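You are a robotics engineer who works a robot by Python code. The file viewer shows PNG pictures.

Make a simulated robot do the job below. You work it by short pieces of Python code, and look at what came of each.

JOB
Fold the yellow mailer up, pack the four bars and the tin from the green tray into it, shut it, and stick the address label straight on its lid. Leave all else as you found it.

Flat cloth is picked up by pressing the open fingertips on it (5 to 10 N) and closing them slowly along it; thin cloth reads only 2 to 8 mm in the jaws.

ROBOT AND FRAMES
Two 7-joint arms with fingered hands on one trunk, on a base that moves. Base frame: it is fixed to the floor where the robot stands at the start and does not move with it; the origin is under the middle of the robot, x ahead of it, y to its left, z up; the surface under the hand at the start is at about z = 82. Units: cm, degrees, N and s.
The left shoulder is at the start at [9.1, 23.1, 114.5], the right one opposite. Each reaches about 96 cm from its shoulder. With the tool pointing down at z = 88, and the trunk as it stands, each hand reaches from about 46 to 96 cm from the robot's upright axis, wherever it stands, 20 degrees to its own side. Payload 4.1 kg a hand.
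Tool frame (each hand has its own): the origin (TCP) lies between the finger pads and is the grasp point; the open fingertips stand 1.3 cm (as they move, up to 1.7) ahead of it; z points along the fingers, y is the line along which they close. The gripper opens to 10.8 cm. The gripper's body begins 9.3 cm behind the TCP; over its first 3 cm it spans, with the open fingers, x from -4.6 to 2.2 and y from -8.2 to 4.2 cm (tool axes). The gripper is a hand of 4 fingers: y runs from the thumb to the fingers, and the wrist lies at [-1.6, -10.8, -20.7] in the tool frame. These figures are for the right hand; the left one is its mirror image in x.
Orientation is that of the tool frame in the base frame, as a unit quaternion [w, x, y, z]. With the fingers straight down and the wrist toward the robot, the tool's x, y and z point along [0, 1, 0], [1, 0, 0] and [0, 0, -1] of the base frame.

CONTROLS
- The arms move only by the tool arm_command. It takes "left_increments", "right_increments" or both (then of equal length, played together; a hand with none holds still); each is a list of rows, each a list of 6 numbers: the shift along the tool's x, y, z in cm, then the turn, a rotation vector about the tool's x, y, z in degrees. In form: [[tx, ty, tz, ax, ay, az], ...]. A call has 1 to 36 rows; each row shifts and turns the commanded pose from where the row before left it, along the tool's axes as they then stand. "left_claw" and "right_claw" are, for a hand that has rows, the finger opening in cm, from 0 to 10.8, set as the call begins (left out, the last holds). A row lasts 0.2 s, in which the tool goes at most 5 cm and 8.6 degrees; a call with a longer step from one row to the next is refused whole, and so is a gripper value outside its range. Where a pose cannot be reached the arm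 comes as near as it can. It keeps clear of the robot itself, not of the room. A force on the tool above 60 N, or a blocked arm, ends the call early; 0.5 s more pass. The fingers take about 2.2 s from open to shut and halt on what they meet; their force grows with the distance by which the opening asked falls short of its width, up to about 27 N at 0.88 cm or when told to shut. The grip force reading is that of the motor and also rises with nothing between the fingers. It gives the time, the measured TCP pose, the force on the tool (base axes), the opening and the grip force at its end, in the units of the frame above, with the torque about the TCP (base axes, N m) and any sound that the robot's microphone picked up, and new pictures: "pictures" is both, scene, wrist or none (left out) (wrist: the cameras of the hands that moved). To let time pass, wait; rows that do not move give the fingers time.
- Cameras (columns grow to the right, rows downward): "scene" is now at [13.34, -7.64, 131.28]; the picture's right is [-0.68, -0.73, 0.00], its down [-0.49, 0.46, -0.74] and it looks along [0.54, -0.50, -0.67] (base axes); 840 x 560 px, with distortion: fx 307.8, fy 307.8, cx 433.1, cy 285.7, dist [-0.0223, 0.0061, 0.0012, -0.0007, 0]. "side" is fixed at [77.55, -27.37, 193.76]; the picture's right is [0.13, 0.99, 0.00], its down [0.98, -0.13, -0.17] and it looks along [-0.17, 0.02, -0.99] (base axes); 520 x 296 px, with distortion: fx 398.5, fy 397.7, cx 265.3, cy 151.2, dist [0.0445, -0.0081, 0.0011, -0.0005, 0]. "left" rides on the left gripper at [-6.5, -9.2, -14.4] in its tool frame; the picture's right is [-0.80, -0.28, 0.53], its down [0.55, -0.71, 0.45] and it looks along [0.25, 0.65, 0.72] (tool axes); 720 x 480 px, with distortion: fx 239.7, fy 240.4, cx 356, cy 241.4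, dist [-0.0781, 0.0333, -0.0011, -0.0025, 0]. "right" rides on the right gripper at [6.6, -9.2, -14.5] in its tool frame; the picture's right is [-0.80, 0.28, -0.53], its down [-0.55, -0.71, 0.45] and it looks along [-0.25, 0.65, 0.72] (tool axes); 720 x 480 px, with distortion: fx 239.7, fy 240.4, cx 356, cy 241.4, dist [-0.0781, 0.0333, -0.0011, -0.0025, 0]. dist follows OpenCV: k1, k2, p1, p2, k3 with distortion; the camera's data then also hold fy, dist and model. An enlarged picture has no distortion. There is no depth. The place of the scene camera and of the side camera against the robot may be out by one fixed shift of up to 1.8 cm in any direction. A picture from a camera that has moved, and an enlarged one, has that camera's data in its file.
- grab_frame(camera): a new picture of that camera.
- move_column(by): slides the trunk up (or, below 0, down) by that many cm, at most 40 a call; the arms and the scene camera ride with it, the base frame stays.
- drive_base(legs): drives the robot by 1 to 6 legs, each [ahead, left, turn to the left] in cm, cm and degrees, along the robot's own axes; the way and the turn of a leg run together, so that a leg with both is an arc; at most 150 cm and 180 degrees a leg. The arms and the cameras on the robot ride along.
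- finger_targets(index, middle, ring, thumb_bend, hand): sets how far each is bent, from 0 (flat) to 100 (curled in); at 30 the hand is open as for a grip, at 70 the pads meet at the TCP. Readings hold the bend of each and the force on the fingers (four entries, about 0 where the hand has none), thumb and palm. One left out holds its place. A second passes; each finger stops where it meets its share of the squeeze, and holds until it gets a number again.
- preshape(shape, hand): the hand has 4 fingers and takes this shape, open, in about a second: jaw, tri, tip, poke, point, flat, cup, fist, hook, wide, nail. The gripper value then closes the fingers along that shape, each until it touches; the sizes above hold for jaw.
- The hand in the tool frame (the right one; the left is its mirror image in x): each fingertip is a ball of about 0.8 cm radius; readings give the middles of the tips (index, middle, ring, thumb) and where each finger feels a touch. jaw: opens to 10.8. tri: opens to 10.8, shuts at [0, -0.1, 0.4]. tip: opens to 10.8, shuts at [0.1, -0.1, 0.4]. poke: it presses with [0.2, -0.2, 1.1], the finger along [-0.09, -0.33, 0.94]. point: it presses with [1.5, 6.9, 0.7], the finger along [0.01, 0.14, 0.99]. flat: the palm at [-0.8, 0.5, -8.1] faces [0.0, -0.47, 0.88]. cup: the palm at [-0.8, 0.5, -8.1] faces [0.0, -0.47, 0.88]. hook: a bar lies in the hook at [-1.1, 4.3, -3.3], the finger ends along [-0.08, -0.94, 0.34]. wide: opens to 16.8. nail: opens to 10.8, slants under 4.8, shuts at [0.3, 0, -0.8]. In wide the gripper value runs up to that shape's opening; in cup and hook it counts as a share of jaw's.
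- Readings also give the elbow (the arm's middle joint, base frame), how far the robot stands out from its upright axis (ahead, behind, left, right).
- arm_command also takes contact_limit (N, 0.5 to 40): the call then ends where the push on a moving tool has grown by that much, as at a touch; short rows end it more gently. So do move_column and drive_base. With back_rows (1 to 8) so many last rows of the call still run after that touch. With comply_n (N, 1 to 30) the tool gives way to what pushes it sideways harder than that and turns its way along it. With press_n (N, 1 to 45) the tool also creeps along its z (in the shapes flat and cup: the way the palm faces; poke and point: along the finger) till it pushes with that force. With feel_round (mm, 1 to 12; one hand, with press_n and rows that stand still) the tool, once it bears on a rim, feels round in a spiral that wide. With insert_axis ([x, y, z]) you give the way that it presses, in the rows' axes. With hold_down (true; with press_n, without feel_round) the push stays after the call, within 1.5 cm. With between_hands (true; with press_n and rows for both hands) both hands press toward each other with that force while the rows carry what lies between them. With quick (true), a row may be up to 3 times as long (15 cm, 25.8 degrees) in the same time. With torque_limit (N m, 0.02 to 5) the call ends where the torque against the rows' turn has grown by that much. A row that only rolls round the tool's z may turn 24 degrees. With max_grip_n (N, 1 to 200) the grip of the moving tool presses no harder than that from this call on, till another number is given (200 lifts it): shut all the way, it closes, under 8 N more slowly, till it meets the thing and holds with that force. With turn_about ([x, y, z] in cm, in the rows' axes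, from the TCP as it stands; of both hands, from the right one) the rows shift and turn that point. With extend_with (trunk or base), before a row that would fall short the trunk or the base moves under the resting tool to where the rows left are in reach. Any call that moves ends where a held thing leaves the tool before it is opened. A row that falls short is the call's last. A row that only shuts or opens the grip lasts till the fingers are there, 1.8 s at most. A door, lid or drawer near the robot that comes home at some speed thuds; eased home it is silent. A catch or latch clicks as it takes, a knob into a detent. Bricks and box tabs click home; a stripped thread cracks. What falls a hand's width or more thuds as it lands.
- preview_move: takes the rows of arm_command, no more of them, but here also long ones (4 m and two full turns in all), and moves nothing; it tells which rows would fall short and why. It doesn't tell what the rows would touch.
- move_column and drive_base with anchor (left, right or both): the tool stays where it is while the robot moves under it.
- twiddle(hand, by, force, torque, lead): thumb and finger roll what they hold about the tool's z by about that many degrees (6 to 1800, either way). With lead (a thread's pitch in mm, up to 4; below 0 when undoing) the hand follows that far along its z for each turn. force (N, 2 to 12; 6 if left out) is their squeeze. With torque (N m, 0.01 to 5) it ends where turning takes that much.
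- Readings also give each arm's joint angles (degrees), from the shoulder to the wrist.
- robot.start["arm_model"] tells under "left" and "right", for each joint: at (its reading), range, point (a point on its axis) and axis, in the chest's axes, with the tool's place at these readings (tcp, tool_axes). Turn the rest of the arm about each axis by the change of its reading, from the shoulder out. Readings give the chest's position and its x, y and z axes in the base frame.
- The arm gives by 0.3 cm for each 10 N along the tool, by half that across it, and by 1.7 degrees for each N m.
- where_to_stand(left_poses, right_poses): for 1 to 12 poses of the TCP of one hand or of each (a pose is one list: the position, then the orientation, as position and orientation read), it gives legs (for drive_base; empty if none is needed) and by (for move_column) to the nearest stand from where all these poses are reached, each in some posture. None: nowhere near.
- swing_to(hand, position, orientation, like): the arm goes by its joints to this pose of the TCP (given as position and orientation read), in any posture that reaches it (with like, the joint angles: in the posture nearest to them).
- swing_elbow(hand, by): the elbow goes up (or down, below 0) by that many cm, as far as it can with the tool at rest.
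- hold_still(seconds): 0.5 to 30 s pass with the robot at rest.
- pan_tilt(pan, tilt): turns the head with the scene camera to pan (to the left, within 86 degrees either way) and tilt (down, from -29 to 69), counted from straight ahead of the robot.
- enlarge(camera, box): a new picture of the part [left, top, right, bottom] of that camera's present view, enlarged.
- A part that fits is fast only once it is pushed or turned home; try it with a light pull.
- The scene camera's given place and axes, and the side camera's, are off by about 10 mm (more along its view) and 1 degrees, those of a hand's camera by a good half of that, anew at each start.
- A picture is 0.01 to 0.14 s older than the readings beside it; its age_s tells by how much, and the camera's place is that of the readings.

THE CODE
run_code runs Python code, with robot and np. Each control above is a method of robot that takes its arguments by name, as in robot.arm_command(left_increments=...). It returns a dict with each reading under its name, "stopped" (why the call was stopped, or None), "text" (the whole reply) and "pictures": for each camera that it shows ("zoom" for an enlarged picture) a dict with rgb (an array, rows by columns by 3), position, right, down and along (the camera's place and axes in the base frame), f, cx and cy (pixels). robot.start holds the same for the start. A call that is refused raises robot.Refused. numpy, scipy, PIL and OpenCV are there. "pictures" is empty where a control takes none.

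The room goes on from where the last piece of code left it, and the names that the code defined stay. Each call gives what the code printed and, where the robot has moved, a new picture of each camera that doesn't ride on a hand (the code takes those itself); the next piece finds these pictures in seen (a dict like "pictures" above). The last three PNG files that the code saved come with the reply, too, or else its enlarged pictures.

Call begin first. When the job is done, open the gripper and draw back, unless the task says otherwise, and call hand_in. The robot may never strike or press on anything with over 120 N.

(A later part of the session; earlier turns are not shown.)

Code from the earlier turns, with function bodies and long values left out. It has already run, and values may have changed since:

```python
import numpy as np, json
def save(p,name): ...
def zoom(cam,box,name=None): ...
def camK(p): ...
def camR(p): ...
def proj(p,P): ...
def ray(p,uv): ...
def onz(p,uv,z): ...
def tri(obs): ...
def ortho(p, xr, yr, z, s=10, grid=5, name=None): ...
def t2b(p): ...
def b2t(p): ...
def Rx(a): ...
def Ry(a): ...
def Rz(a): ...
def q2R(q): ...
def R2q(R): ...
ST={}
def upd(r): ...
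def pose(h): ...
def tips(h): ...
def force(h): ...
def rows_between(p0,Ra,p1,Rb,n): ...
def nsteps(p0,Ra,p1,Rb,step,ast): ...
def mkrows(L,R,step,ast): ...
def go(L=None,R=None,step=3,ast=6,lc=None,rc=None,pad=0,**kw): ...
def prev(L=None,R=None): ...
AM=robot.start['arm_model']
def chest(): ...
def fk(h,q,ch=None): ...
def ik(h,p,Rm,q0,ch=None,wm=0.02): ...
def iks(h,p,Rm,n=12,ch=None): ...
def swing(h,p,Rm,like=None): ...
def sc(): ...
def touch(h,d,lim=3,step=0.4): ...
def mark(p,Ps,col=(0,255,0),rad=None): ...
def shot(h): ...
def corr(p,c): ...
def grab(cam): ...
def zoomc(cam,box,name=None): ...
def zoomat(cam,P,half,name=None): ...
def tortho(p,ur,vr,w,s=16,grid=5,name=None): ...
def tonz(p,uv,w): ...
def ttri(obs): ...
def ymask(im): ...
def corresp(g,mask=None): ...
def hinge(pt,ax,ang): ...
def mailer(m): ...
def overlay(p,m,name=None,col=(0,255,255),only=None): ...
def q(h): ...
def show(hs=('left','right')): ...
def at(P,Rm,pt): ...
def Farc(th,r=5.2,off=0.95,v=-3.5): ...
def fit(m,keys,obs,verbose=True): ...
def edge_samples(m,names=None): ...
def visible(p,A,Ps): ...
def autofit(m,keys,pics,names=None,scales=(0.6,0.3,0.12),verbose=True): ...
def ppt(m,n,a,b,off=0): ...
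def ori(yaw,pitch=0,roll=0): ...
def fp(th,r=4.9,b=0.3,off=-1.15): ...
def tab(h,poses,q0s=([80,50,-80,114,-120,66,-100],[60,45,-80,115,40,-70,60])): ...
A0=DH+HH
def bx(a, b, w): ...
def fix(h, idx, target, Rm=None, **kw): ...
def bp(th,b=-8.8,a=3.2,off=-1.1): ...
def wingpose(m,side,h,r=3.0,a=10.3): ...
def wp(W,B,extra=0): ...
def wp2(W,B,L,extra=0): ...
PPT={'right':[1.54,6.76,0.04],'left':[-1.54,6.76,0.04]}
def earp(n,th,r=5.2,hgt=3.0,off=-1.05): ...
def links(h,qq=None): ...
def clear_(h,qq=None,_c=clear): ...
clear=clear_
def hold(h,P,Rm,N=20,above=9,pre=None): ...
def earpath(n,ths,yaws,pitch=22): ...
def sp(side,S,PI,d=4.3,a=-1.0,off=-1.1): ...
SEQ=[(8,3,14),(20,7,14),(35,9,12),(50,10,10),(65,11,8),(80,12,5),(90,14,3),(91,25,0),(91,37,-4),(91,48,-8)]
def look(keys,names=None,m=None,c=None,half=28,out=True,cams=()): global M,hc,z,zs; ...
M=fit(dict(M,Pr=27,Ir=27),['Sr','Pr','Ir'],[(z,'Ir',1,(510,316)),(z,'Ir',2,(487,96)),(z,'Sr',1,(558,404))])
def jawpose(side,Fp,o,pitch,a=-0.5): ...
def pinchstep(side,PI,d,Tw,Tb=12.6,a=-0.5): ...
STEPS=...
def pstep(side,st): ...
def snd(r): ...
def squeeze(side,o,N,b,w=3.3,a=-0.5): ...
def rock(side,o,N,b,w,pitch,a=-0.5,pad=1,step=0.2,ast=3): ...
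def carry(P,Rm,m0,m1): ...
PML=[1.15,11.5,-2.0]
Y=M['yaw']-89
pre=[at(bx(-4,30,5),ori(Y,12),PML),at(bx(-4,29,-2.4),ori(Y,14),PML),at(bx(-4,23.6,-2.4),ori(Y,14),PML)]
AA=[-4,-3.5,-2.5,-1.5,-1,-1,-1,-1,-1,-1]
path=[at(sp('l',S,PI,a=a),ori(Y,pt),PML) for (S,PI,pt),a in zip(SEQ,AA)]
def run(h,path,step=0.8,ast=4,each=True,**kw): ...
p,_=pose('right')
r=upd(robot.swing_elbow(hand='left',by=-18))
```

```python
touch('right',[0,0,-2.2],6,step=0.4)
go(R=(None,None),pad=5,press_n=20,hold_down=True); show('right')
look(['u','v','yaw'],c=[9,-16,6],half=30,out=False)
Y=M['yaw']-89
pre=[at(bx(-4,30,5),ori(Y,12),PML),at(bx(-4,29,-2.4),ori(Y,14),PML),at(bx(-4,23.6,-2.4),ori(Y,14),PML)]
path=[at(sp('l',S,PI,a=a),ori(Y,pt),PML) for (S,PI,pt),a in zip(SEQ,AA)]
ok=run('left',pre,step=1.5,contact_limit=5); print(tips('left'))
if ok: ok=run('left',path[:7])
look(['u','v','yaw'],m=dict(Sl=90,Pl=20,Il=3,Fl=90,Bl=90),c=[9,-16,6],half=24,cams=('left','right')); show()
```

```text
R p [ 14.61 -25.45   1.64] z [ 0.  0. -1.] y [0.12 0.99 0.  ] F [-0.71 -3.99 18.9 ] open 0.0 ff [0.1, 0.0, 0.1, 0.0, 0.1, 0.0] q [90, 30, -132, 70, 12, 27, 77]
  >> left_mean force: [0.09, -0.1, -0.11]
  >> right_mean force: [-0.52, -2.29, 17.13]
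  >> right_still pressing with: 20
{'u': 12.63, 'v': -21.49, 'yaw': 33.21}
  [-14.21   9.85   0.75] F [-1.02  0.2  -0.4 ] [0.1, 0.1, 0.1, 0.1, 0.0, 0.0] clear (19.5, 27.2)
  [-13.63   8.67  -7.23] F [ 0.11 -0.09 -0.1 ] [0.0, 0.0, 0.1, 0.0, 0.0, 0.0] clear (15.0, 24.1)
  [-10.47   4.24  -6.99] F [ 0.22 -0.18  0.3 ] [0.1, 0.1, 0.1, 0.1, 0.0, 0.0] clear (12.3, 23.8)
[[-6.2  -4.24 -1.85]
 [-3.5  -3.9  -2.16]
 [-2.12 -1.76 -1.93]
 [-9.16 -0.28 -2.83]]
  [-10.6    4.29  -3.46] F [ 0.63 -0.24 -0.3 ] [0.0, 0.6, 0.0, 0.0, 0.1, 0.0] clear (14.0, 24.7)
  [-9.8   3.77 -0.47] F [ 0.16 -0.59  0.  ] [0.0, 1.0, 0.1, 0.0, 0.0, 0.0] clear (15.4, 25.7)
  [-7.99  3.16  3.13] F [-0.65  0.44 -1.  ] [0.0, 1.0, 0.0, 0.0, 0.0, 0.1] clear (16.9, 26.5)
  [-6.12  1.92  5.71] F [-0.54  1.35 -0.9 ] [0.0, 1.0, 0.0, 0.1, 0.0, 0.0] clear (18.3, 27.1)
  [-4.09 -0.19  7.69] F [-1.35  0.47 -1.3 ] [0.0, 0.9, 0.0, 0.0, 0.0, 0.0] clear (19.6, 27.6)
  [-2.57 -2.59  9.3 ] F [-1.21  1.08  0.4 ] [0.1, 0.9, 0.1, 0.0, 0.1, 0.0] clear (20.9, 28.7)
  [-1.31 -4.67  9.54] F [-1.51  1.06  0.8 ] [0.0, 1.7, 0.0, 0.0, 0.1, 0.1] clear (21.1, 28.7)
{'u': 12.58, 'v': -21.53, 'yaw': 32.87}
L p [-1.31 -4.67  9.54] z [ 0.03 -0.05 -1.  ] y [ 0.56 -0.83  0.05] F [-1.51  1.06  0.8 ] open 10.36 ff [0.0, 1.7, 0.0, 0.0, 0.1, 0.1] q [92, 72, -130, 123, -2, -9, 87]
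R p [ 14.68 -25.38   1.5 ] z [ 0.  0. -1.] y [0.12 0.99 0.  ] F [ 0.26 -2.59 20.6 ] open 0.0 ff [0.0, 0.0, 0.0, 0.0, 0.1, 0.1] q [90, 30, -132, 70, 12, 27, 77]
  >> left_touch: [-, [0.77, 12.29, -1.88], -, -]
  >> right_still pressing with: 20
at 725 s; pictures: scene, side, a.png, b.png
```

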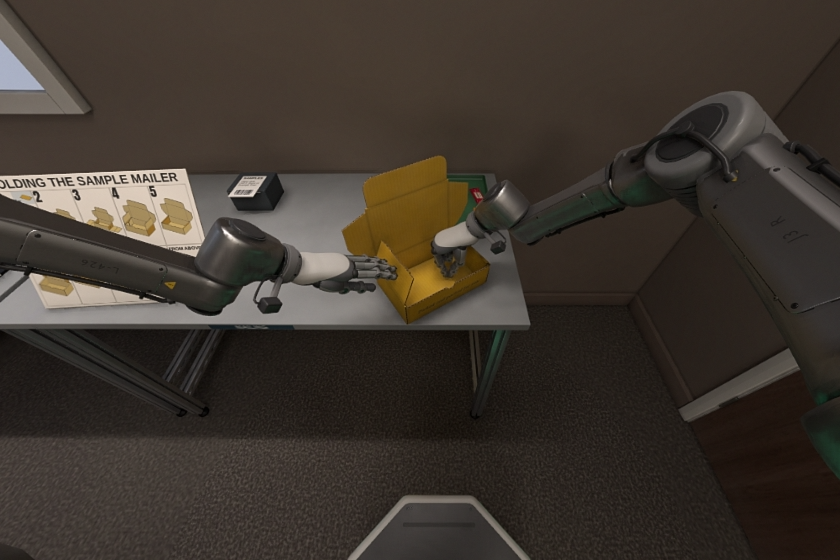

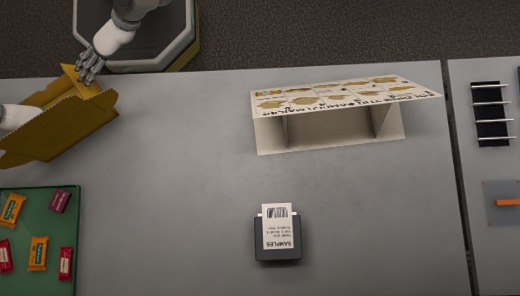

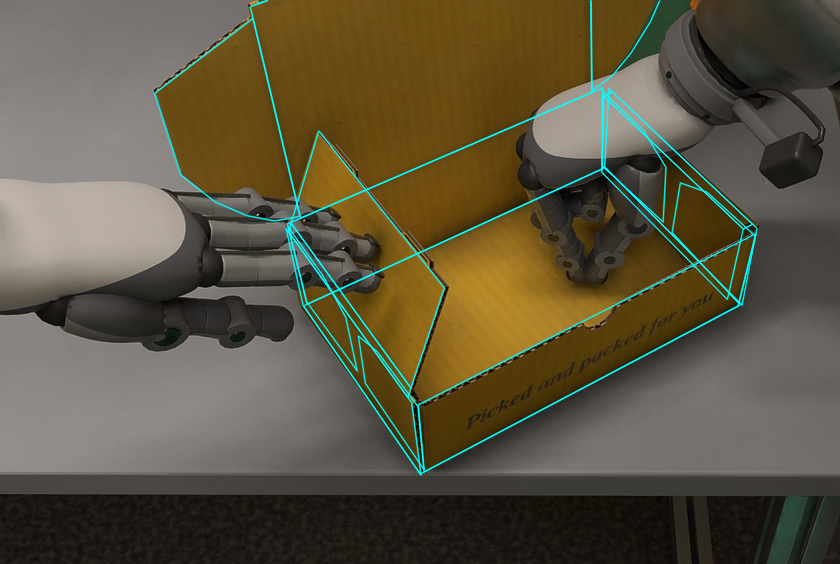

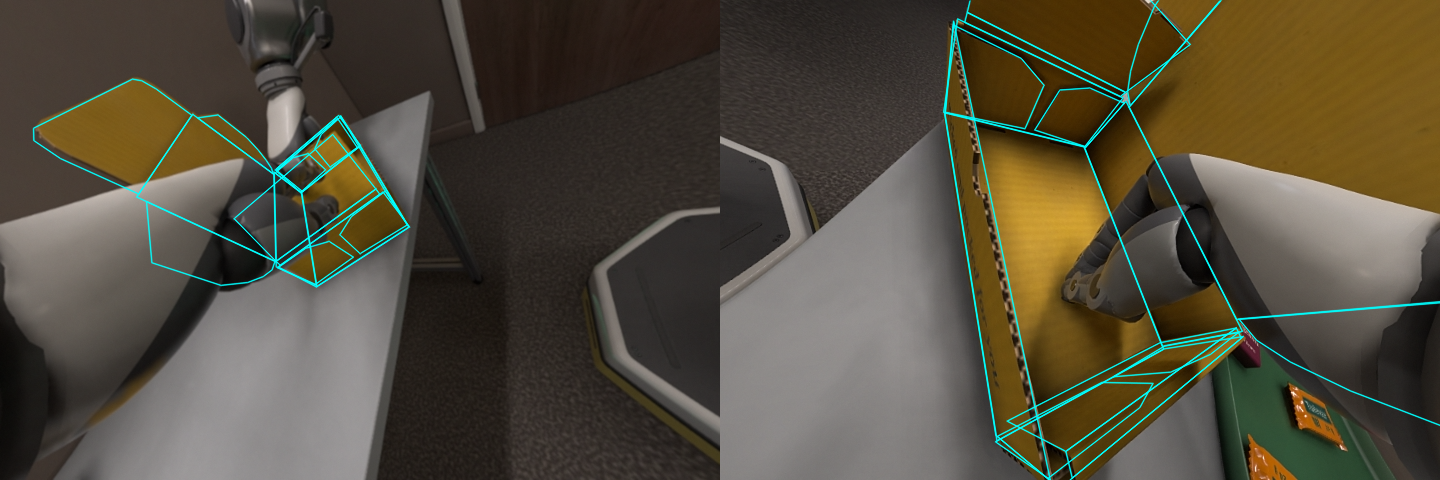

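```python
ok=run('left',path[7:],step=0.6)
if ok:
    back=[at(sp('l',S,PI),ori(Y,pt),PML) for S,PI,pt in[(86,38,-4),(76,30,0),(66,25,3),(55,18,5),(45,12,5)]]
    ok=run('left',back,step=1.0,each=False)
if ok:
    p,Rm=pose('left'); go(L=(p+Rz(M['yaw'])@[0,2,4],ori(Y,8)))
    upd(robot.preshape(shape='jaw',hand='left'))
    look(['u','v','yaw'],m=dict(Sl=62,Pl=51,Il=2),c=[9,-16,6],half=22,cams=('left','right'),names=['base','F','L','T','Wl','Wr'])
    A_=[jawpose('l',sp('l',S,PI,d=5,a=-0.5,off=o_),8,20) for S,PI,o_ in[(60,26,-3.5),(62,27,-1.2),(75,28,-1.2),(87,32,-1.2),(90,40,-1.15)]]
    print(prev(L=A_+[pinchstep('l',*st)[0] for st in STEPS])); show()
```

```text
[-0.06 -6.13  9.22] F [-2.84  2.23  1.6 ] [0.1, 2.3, 0.0, 0.0, 0.1, 0.0] clear (21.0, 29.1)
  [ 0.4  -6.92  8.8 ] F [-1.27  1.68  1.3 ] [0.1, 2.0, 0.1, 0.1, 0.0, 0.0] clear (20.8, 29.7)
  [ 0.63 -7.83  7.64] F [-0.54  1.35  2.3 ] [0.0, 1.9, 0.1, 0.0, 0.1, 0.0] clear (20.1, 30.2)
{'u': 12.48, 'v': -21.49, 'yaw': 32.44}
every row is in reach
left fingertips at the last pose, as now bent (base frame): [[35.9, -74.3, 85.3], [37.7, -73.7, 85.1], [39.5, -73.3, 85.8], [31.9, -62.8, 85.3]]
L p [-7.04  4.47 10.19] z [ 0.07 -0.12 -0.99] y [ 0.56 -0.81  0.14] F [-0.4  -0.04 -0.3 ] open 10.41 ff [0.1, 0.0, 0.0, 0.1, 0.0, 0.0] q [76, 93, -119, 127, -10, 1, 78]
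R p [ 14.68 -25.38   1.5 ] z [ 0.  0. -1.] y [0.12 0.99 0.  ] F [-0.7  -1.07 19.9 ] open 0.0 ff [0.0, 0.0, 0.0, 0.1, 0.0, 0.0] q [90, 30, -132, 70, 12, 27, 77]
  >> right_still pressing with: 20
at 737 s; pictures: scene, side, a.png, b.png
```

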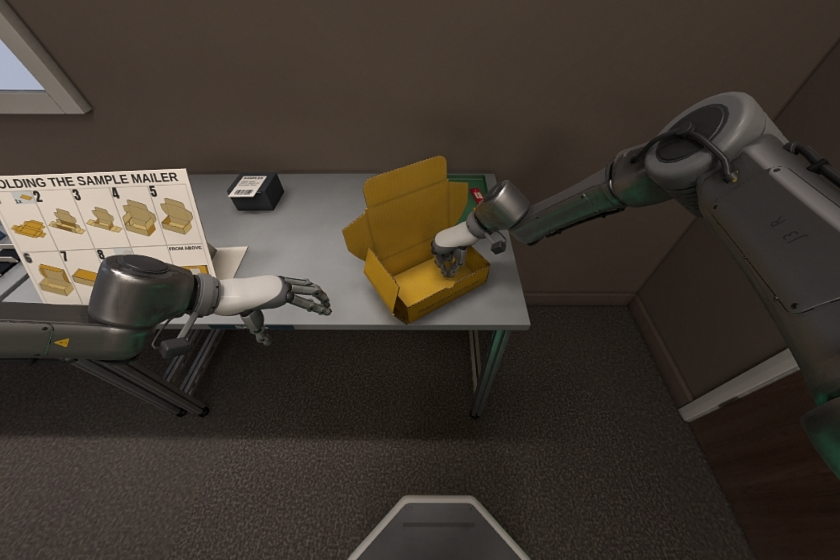

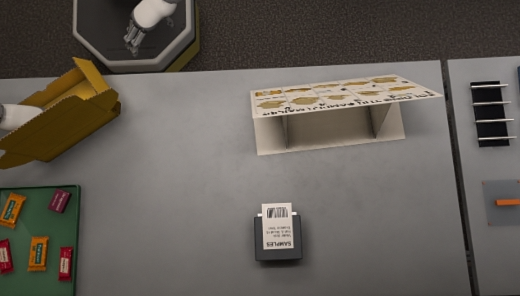

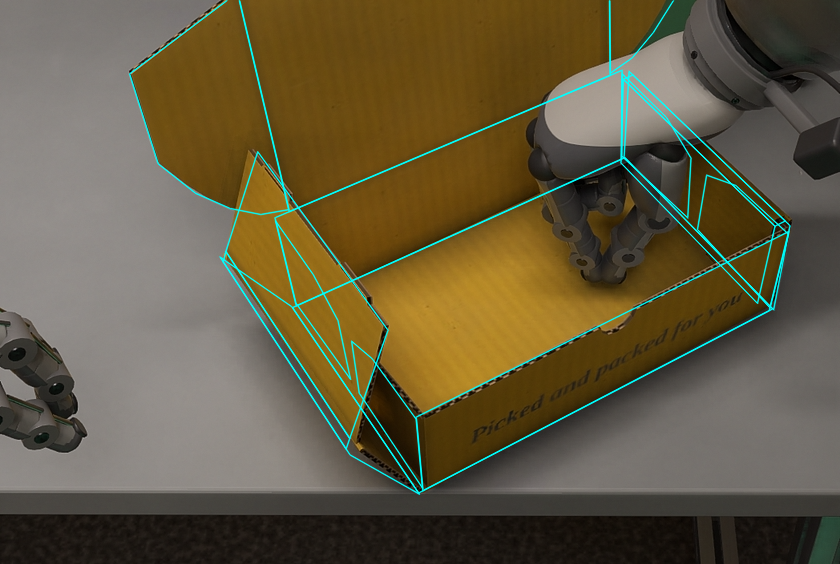

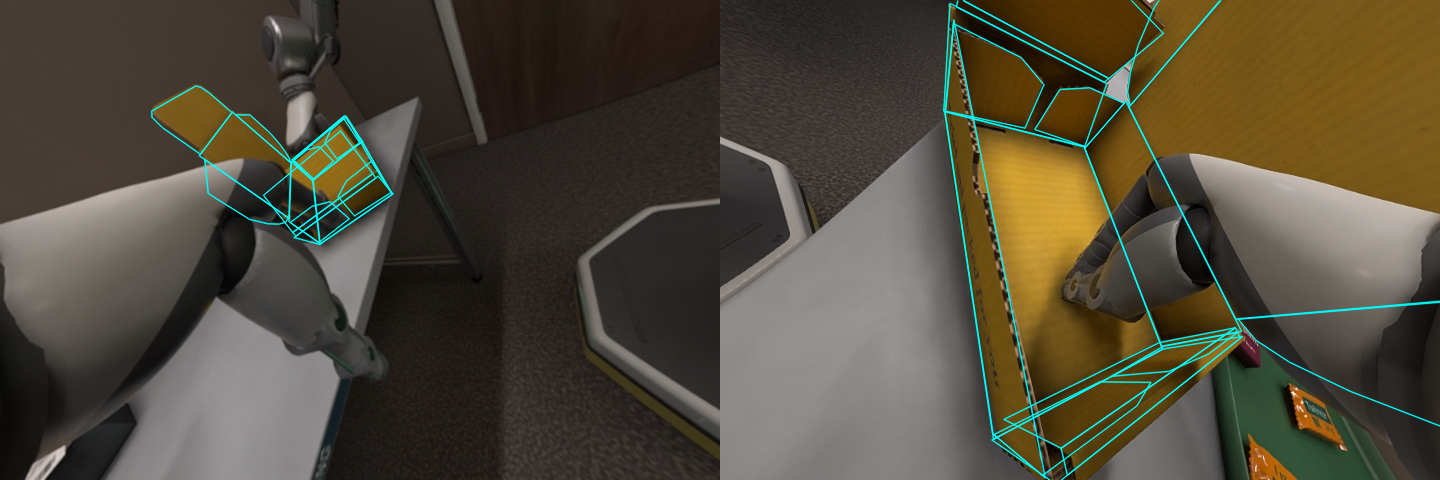

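```python
M.update(u=12.56,v=-21.53,yaw=32.75)
A_=[jawpose('l',sp('l',S,PI,d=5,a=-0.5,off=o_),8,20) for S,PI,o_ in[(60,26,-3.5),(62,27,-1.2),(75,28,-1.2),(87,32,-1.2),(90,40,-1.15)]]
go(L=A_[0],lc=8,step=2,max_grip_n=8)
ok=run('left',A_[1:],step=0.7)
if ok:
    for st in STEPS[:8]:
        r=pstep('l',st)
        if r['stopped'] or 'out of reach' in r['text']: break
look([],m=dict(Sl=90,Pl=90,Il=68),c=[8,-14,4],half=16,cams=('left','right')); show(); print(tips('left'))
zr=zoomat('right',bx(-1,9,1.5),8,'c.png')
```

```text
[ 1.43 -7.   10.74] F [-0.36  0.57 -0.5 ] [0.1, 0.0, 0.0, 0.0, 0.0, 0.0] clear (18.0, 26.8)
  [ 3.   -9.57 10.95] F [0.07 0.31 1.  ] [0.3, 0.0, 0.0, 0.1, 0.0, 0.0] clear (17.5, 27.6)
  [  4.54 -11.78   9.63] F [-0.89  0.82  2.  ] [0.0, 0.8, 0.1, 0.0, 0.0, 0.1] clear (15.9, 27.8)
  [  5.41 -13.22   8.6 ] F [-0.29  0.88  1.  ] [0.0, 0.9, 0.1, 0.1, 0.1, 0.0] clear (14.6, 27.6)
(47, 5.0, 5.0, 13.3) open 6.46 F [-0.38 -0.24  1.4 ] [0.0, 1.4, 0.1, 0.0, 0.0, 0.1] []
(52, 5.0, 4.7, 12.8) open 5.87 F [-0.58 -0.26  1.9 ] [0.1, 1.5, 0.0, 0.0, 0.0, 0.1] []
(58, 4.9, 4.5, 12.6) open 4.87 F [-0.45  1.46  2.  ] [0.6, 1.0, 0.1, 0.0, 3.5, 0.0] []
(64, 4.8, 4.2, 12.6) open 4.68 F [-0.62 -0.87  1.8 ] [1.1, 0.8, 0.0, 0.0, 0.2, 0.0] []
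(69, 4.7, 4.0, 12.6) open 4.14 F [1.56 0.46 1.9 ] [2.3, 0.5, 0.3, 0.1, 2.2, 0.1] []
(73, 4.6, 3.7, 12.6) open 3.62 F [2.13 0.82 2.6 ] [2.4, 0.2, 0.5, 0.0, 2.2, 0.1] []
(77, 4.5, 3.5, 12.6) open 3.36 F [1.03 0.71 1.3 ] [2.5, 0.6, 0.1, 0.0, 3.9, 0.1] []
(81, 4.4, 3.3, 12.6) open 2.57 F [-0.01  2.11  3.3 ] [2.7, 0.3, 0.1, 0.0, 3.9, 0.0] []
L p [  5.45 -13.49   3.78] z [ 0.   -0.01 -1.  ] y [ 0.54 -0.84  0.01] F [-0.01  2.11  3.3 ] open 2.57 ff [2.7, 0.3, 0.1, 0.0, 3.9, 0.0] q [87, 53, -124, 108, 12, -11, 81]
R p [ 14.67 -25.49   1.6 ] z [-0.  0. -1.] y [ 0.12  0.99 -0.  ] F [-0.1  -2.02 20.2 ] open 0.0 ff [0.1, 0.0, 0.0, 0.1, 0.0, 0.0] q [90, 30, -132, 70, 12, 26, 77]
  >> left_touch: [[-0.89, 1.34, 0.59], [1.04, 1.39, 0.6], -, [0.07, -1.04, 0.23]]
  >> right_still pressing with: 20
[[  5.76 -15.65   3.35]
 [  7.38 -14.65   3.44]
 [  8.92 -13.9    3.91]
 [  4.5  -12.1    3.51]]
at 752 s; pictures: scene, side, a.png, b.png, c.png
```

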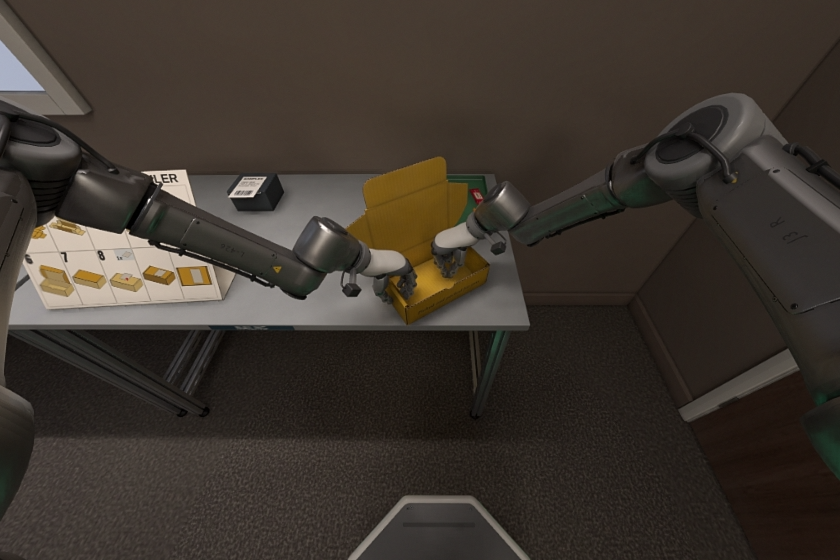

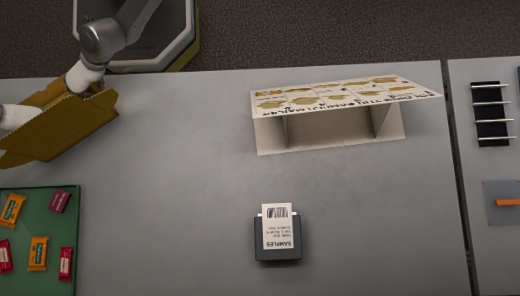

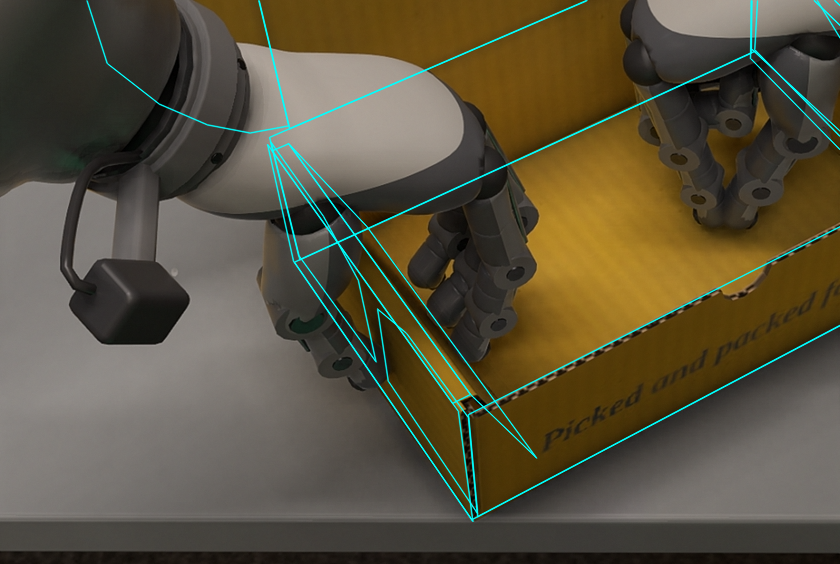

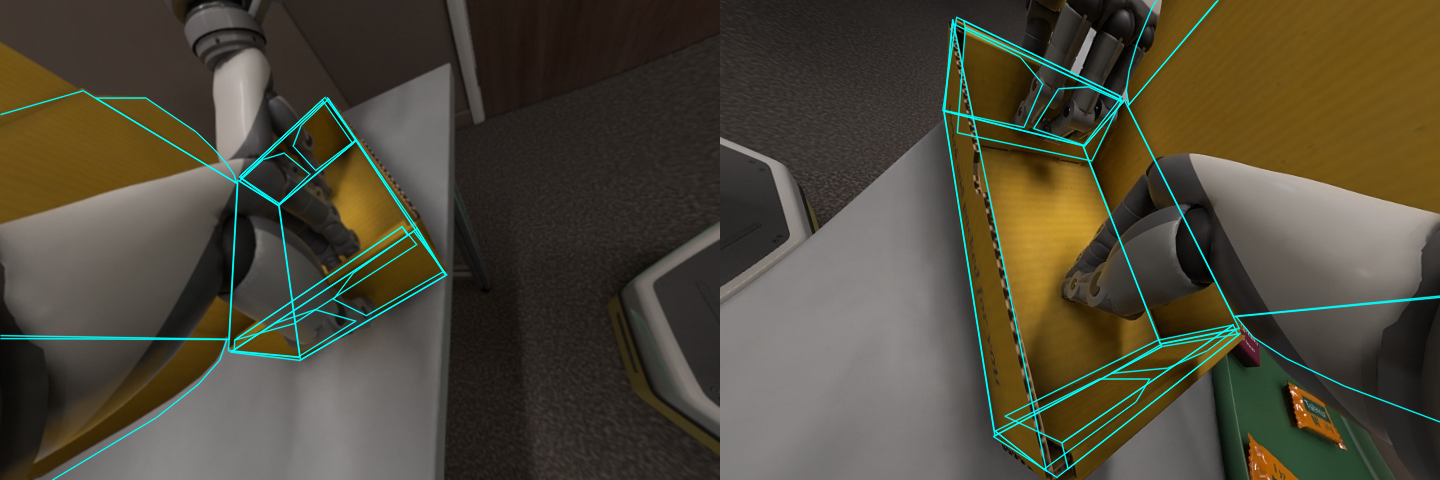

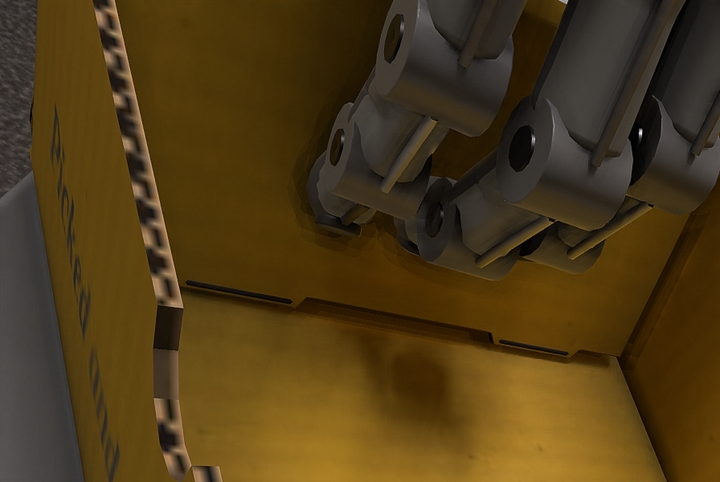

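```python
import inspect
show(); print(M)
p=grab('scene'); save(p,'a.png')
```

```text
L p [  5.45 -13.49   3.78] z [ 0.   -0.01 -1.  ] y [ 0.54 -0.84  0.01] F [-0.01  2.11  3.3 ] open 2.57 ff [2.7, 0.3, 0.1, 0.0, 3.9, 0.0] q [87, 53, -124, 108, 12, -11, 81]
R p [ 14.67 -25.49   1.6 ] z [-0.  0. -1.] y [ 0.12  0.99 -0.  ] F [-0.1  -2.02 20.2 ] open 0.0 ff [0.1, 0.0, 0.0, 0.1, 0.0, 0.0] q [90, 30, -132, 70, 12, 26, 77]
  >> left_touch: [[-0.89, 1.34, 0.59], [1.04, 1.39, 0.6], -, [0.07, -1.04, 0.23]]
  >> right_still pressing with: 20
{'u': 12.56, 'v': -21.53, 'yaw': 32.75, 'F': 87.38, 'pitch': 0, 'w': 0, 'B': 86.28, 'L': -0.53, 'roll': 0, 'Wr': 0.8, 'Fr': 90, 'Br': 90, 'Fl': 90, 'Bl': 90, 'Sr': 90, 'Pr': 90, 'Ir': 90, 'Sl': 90, 'Pl': 90, 'Il': 68}
at 752 s; pictures: a.png
```

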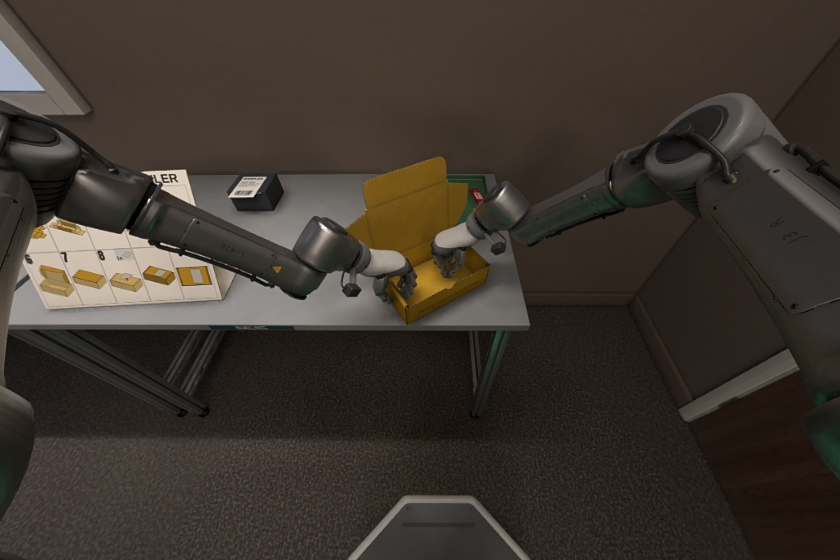

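```python
rock('l',3.2,8,10.2,3.2,0); rock('l',3.6,8,10.1,2.0,-8,step=0.3); rock('l',0,27,10.45,2.0,-8,pad=3)
z1=zoomat('right',bx(-1,10.5,1),8,'a.png')
show()
```

```text
3.2 0 open 3.23 F [-1.03  0.3   0.9 ] [1.1, 0.1, 0.0, 0.0, 0.9, 0.1] []
3.6 -8 open 3.49 F [-1.56 -0.46  1.8 ] [1.1, 0.3, 0.0, 0.1, 1.7, 0.0] []
0 -8 open 2.62 F [-0.8   1.93  0.8 ] [8.0, 3.1, 0.8, 0.0, 14.8, 0.0] []
L p [  5.76 -13.41   2.25] z [-0.07  0.12 -0.99] y [ 0.53 -0.83 -0.14] F [-0.8   1.93  0.8 ] open 2.62 ff [8.0, 3.1, 0.8, 0.0, 14.8, 0.0] q [96, 44, -135, 105, 21, -8, 83]
R p [ 14.66 -25.49   1.59] z [-0.  0. -1.] y [ 0.12  0.99 -0.  ] F [ 0.12 -1.19 20.3 ] open 0.0 ff [0.0, 0.1, 0.1, 0.0, 0.1, 0.1] q [90, 30, -132, 70, 12, 26, 77]
  >> left_mean force: [0.53, 1.62, 0.63]
  >> left_touch: [[-0.87, 1.56, 0.53], [0.7, 1.54, 0.82], [2.72, 1.35, 0.2], [0.19, -1.28, 0.17]]
  >> right_mean force: [-0.33, -1.79, 20.15]
  >> right_still pressing with: 20
at 757 s; pictures: scene, side, a.png
```

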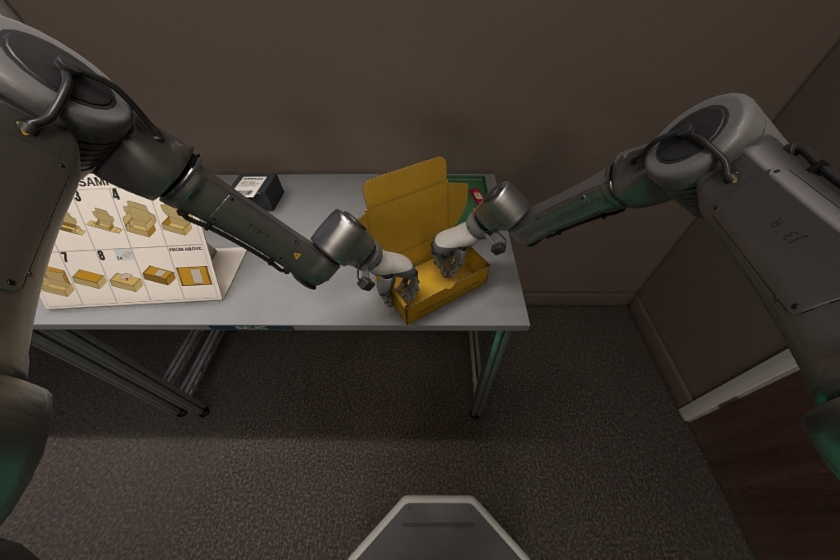

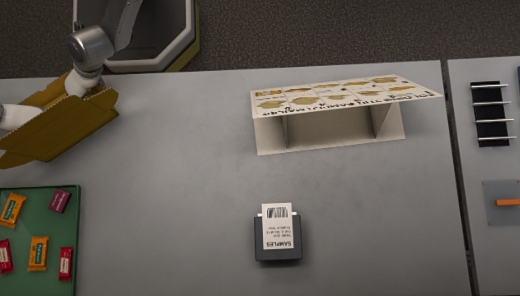

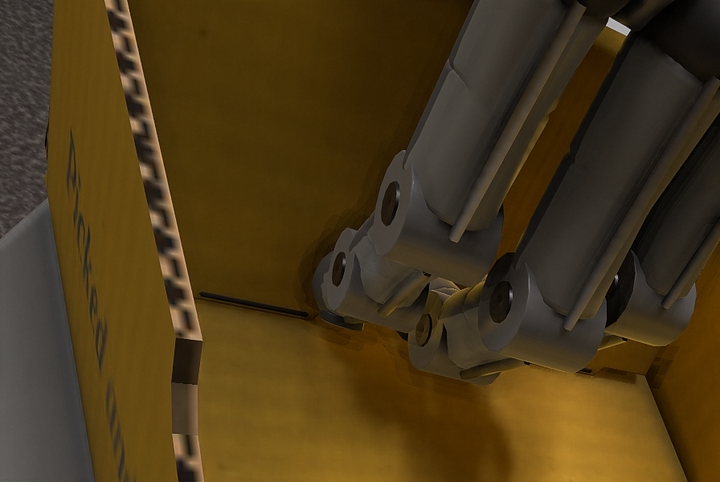

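```python
rock('l',None,27,10.7,2.15,2); rock('l',None,27,10.95,2.3,12)
z1=zoomat('right',bx(-1,10.5,1),8,'a.png')
```

```text
None 2 open 1.22 F [-2.69  6.77 -2.7 ] [8.5, 3.2, 2.3, 0.0, 21.1, 0.0] ['heard: click, click']
None 12 open 1.26 F [-5.35  6.3  -6.9 ] [7.5, 4.0, 3.3, 0.0, 22.7, 0.0] []
at 761 s; pictures: scene, side, a.png
```

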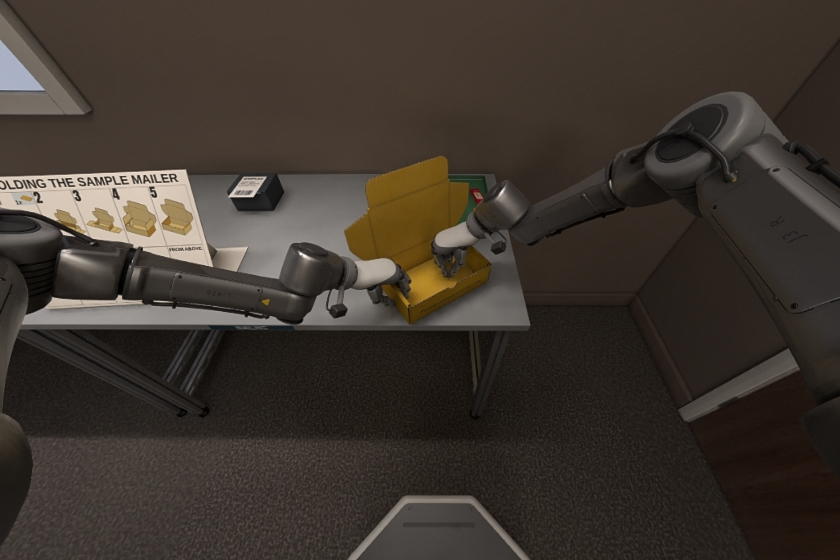

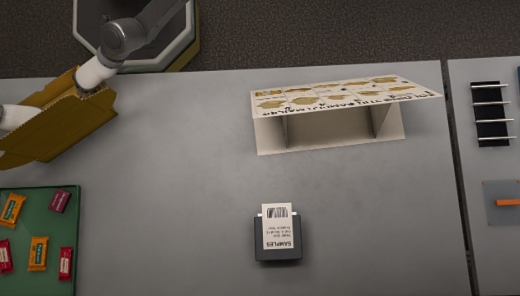

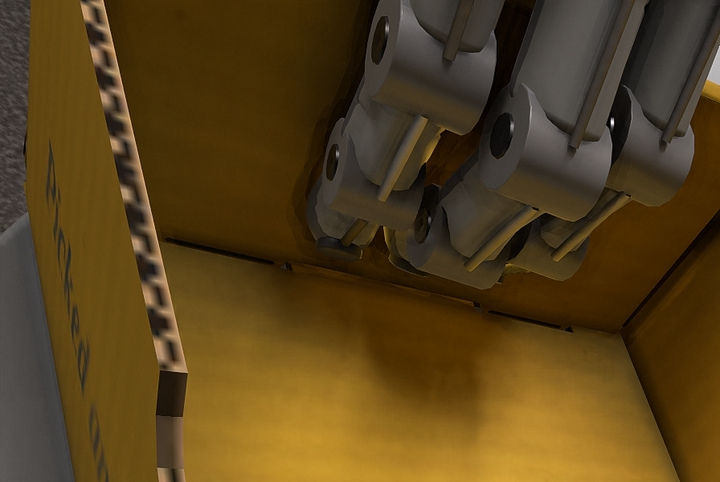

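```python
rock('l',None,20,10.9,2.1,2,pad=2)
rock('l',4,10,10.8,2.2,0,pad=4)
p,Rm=pose('left'); go(L=(p+[0,0,9],None),step=1.5)
z1=zoomat('right',bx(-1,10.5,1),8,'a.png'); show()
p=grab('left'); save(p,'b.png')
```

```text
None 2 open 1.0 F [-2.13  3.2  -6.  ] [4.5, 3.6, 2.3, 0.0, 14.7, 0.0] []
4 0 open 4.12 F [ 0.37 -0.67  0.2 ] [0.0, 0.0, 0.1, 0.0, 0.1, 0.1] []
L p [  5.6  -13.35  11.89] z [ 0. -0. -1.] y [ 0.54 -0.84  0.  ] F [0.27 0.33 0.4 ] open 4.12 ff [0.1, 0.1, 0.0, 0.1, 0.1, 0.1] q [100, 55, -131, 113, 15, -8, 85]
R p [ 14.81 -25.72   1.6 ] z [ 0. -0. -1.] y [ 0.12  0.99 -0.  ] F [ 0.9  -1.92 19.4 ] open 0.0 ff [0.0, 0.0, 0.0, 0.0, 28.1, 0.1] q [89, 29, -132, 69, 12, 26, 76]
  >> right_still pressing with: 20
  >> right_touch: [-, -, -, [0.37, -0.68, 0.99]]
at 768 s; pictures: scene, side, a.png, b.png
```

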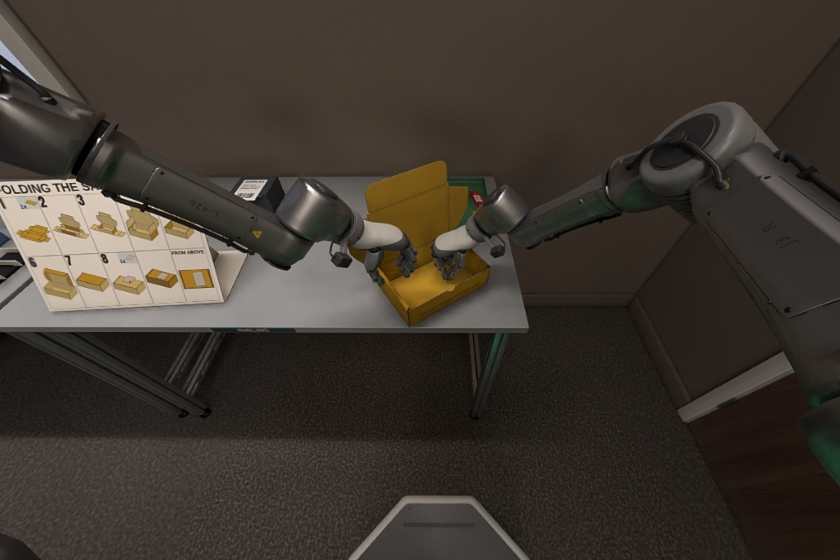

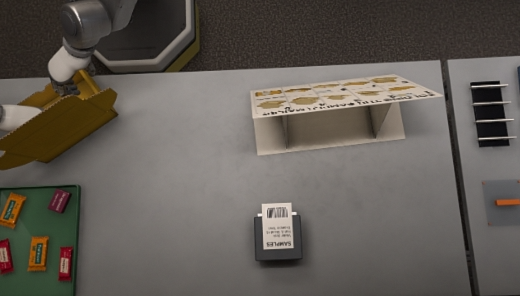

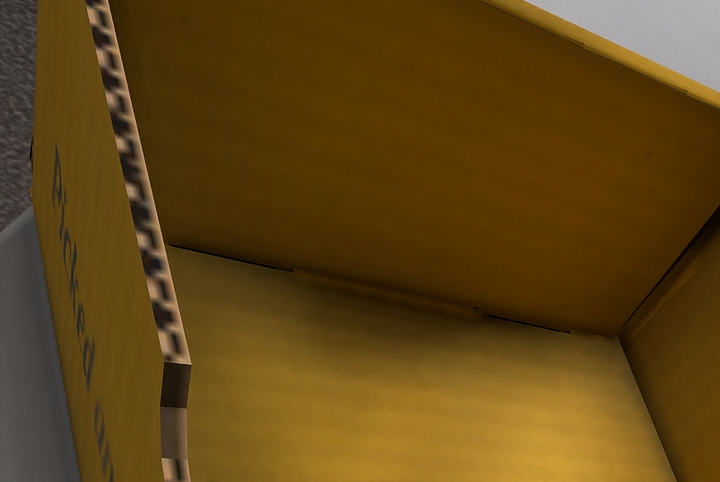

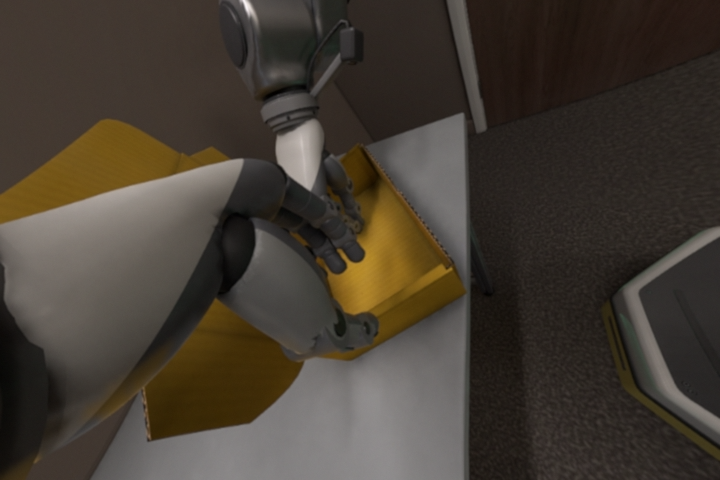

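```python
p,Rm=pose('right'); go(R=(p+[0,0,1.0],None),step=0.4); go(R=[(p+[-1.5,0.5,4],None),(p+[-3,0.5,12],None)],step=1.5)
M.update(Il=90)
look(['u','v','yaw','L'])
print(M)
zt=zoomat('side',[46,-27,1.5],19); tortho(zt,(28,64),(-44,-14),1.5,25,2,'c.png')
print(ST['text'])
```

```text
{'u': 12.57, 'v': -21.9, 'yaw': 34.45, 'L': -0.53}
{'u': 12.57, 'v': -21.9, 'yaw': 34.45, 'F': 87.38, 'pitch': 0, 'w': 0, 'B': 86.28, 'L': -0.53, 'roll': 0, 'Wr': 0.8, 'Fr': 90, 'Br': 90, 'Fl': 90, 'Bl': 90, 'Sr': 90, 'Pr': 90, 'Ir': 90, 'Sl': 90, 'Pl': 90, 'Il': 90}
time_s: 772.1
left_position: [34.24, -68.64, 93.65]
left_orientation: [0.001, 0.973, 0.23, 0.001]
left_wrist_force: [0.3, 0.1, -0.1]
left_moment: [0.0, 0.02, -0.03]
left_opening: 4.12
left_gripper_force: 0.1
left_shape: jaw
left_bend: [55.0, 55.0, 55.0, 55.0]
left_finger forces: [0.0, 0.1, 0.0, 0.1, 0.0, 0.0]
left_fingertips: [[-0.93, 2.68, 0.46], [1.06, 2.75, 0.42], [2.7, 2.79, -0.04], [0.16, -2.83, 0.33]]
left_joint angles: [100.2, 54.9, -130.9, 113.5, 15.2, -8.2, 84.7]
left_elbow: [19.31, -34.6, 136.69]
right_position: [39.21, -80.9, 95.67]
right_orientation: [0.0, 0.113, 0.994, -0.002]
right_wrist_force: [-1.1, 0.0, 0.6]
right_moment: [0.0, -0.01, -0.01]
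right_opening: 0.0
right_gripper_force: 27.4
right_shape: tip
right_bend: [69.0, 98.0, 100.0, 70.0]
right_finger forces: [0.0, 0.1, 0.0, 0.0, 0.0, 0.0]
right_fingertips: [[0.18, 0.42, 0.45], [-0.9, -0.26, -5.95], [-2.76, -0.6, -6.8], [0.09, -0.56, 0.38]]
right_joint angles: [104.0, 37.4, -133.1, 86.5, 9.9, 23.7, 83.8]
right_elbow: [16.53, -108.9, 136.59]
right joints allow a turn about the tool's z of: [210.0, -360.0]
trunk travel left (down, up): [-75.0, 19.0]
robot x, y, heading: [-25.27, -72.8, -5.8]
stands out: [70.2, 28.9, 50.9, 39.4]
chest position: [-24.81, -73.05, 124.25]
chest axes: [[0.9952, -0.0982, -0.0049], [0.0982, 0.9952, -0.0005], [0.0049, 0.0, 1.0]]
head pan, tilt: [0.0, 50.1]
at 774 s; pictures: scene, side, a.png, b.png, c.png
```

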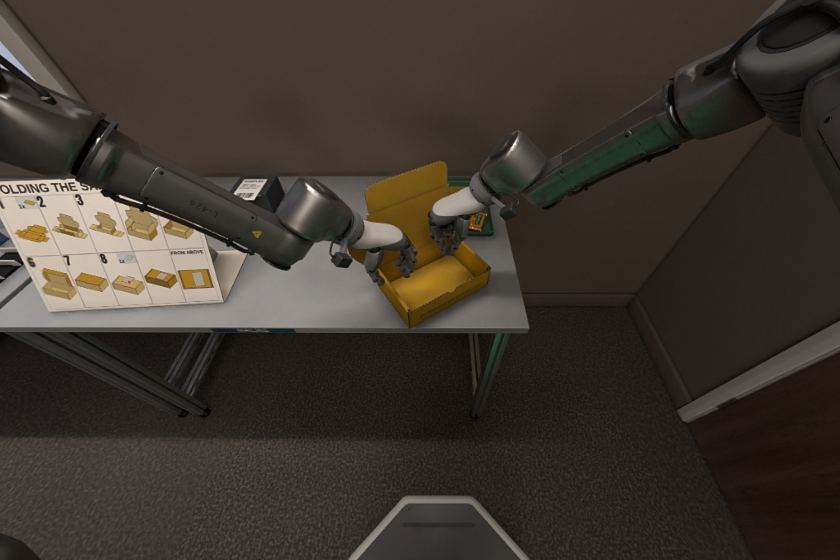

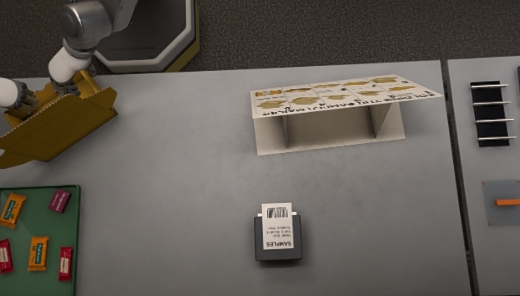

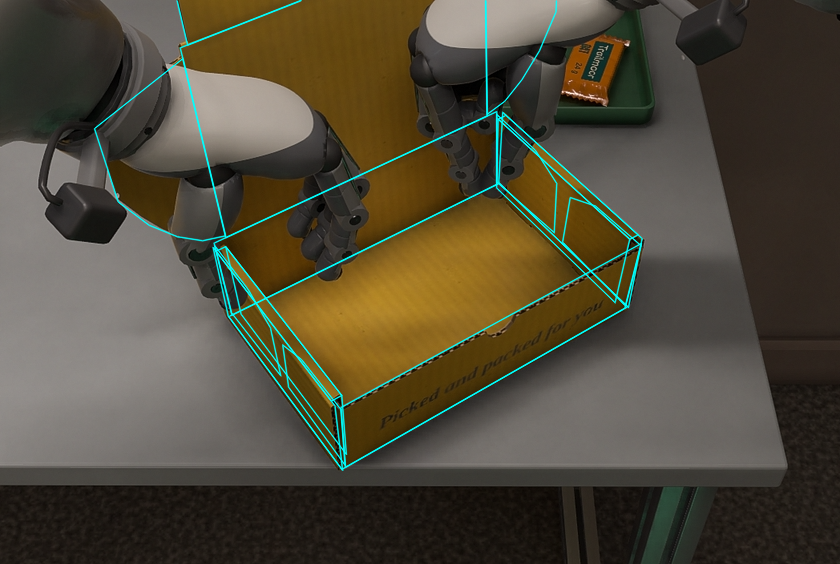

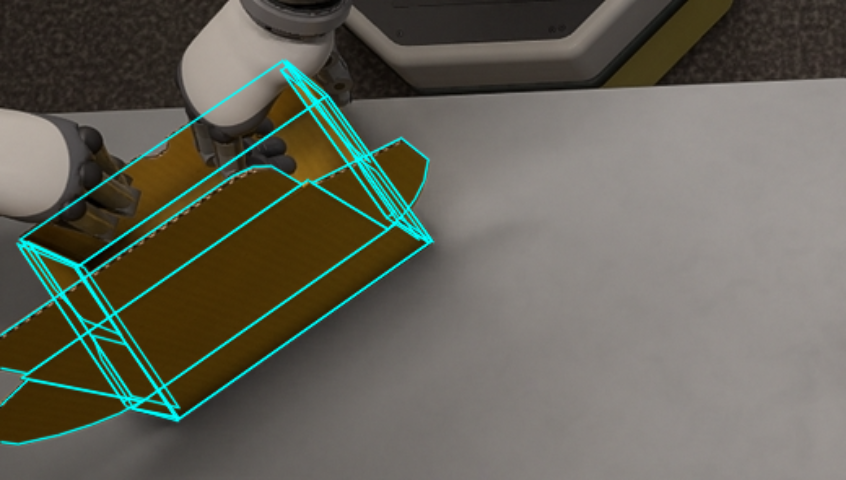

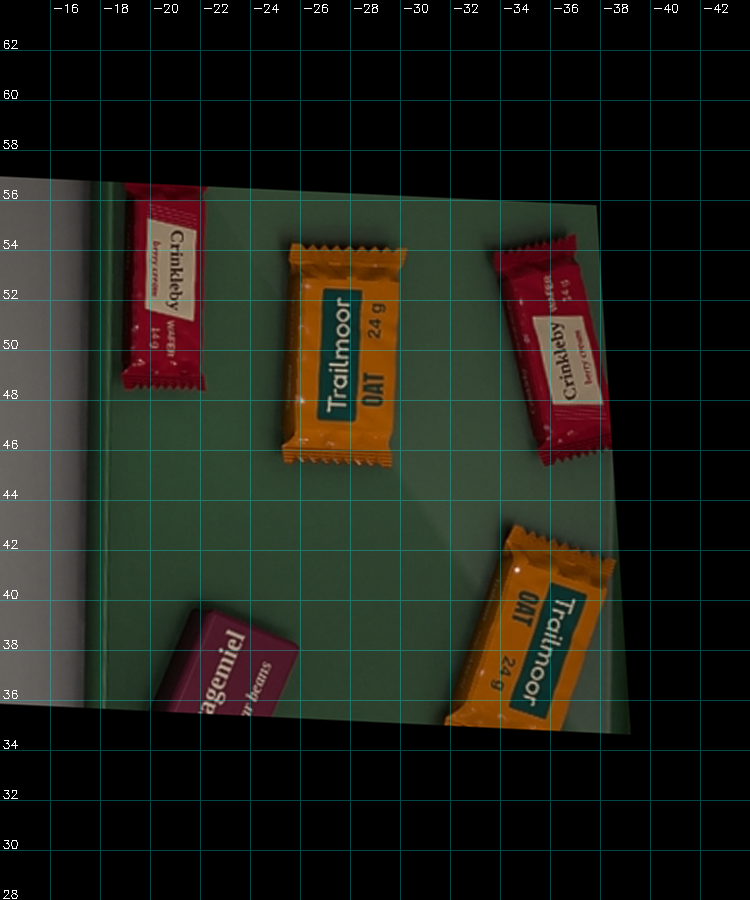

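```python
print(PPT, AM['left']['range'])
def wpush(side,th,Lang=None,r=3.8,a=5.0,pitch=28,dy=None,off=-1.05):
    s=1 if side=='l' else -1; h='left' if s>0 else 'right'
    if Lang is None: Lang=np.interp(th,[-30,-5,25,50,90,130],[0,0,12,12,0,-9])
    m=dict(M); m['W'+side]=th; m['L']=M['L']+Lang
    P=ppt(m,'W'+side,A0+a,s*(10.45+r),off)
    if dy is None: dy=np.interp(th,[0,130],[108,70])
    Rm=ori(M['yaw']-s*dy,pitch)
    fz=np.array([0,0.14,0.99])
    return at(P,Rm,np.array(PPT[h])-0.0*fz)
for th in (-20,0,30,60,90,130): print(th,wpush('l',th)[0])
p,Rm=pose('left')
go(L=(bx(-1,22,16),None),step=2.5)
upd(robot.preshape(shape='point',hand='left')); show('left'); print(ST['left_fingertips'])
w0=wpush('l',-25)
out=Rz(M['yaw'])@np.array([0,5,1.])
print(prev(L=[(w0[0]+out,w0[1]),w0]+[wpush('l',t) for t in (0,30,60,90,130)]))
```

```text
{'right': [1.54, 6.76, 0.04], 'left': [-1.54, 6.76, 0.04]} [[-66.0, 170.0], [-23.0, 147.0], [-147.0, 147.0], [2.0, 144.0], [-164.0, 164.0], [-115.0, 115.0], [-172.0, 172.0]]
-20 [13.29  1.49  8.71]
0 [11.8   1.18  8.85]
30 [ 8.46 -0.55  8.72]
60 [ 6.87 -2.49  8.65]
90 [ 6.8  -4.46  9.17]
130 [ 8.16 -6.78  9.59]
L p [-0.97 -4.18 16.35] z [ 0. -0. -1.] y [ 0.53 -0.85  0.  ] F [-0.26 -0.43 -0.3 ] open 0.02 ff [0.0, 0.0, 0.0, 0.0, 0.0, 0.0] q [110, 72, -142, 127, 12, -5, 79]
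[[-1.47, 7.17, -0.22], [1.1, -0.88, -5.47], [2.71, -1.09, -6.35], [-1.11, 3.6, -2.9]]
every row is in reach
left fingertips at the last pose, as now bent (base frame): [[41.3, -67.4, 94.6], [35.8, -59.3, 96.0], [36.4, -57.7, 96.9], [38.2, -64.3, 95.7]]
at 778 s; pictures: scene, side
```

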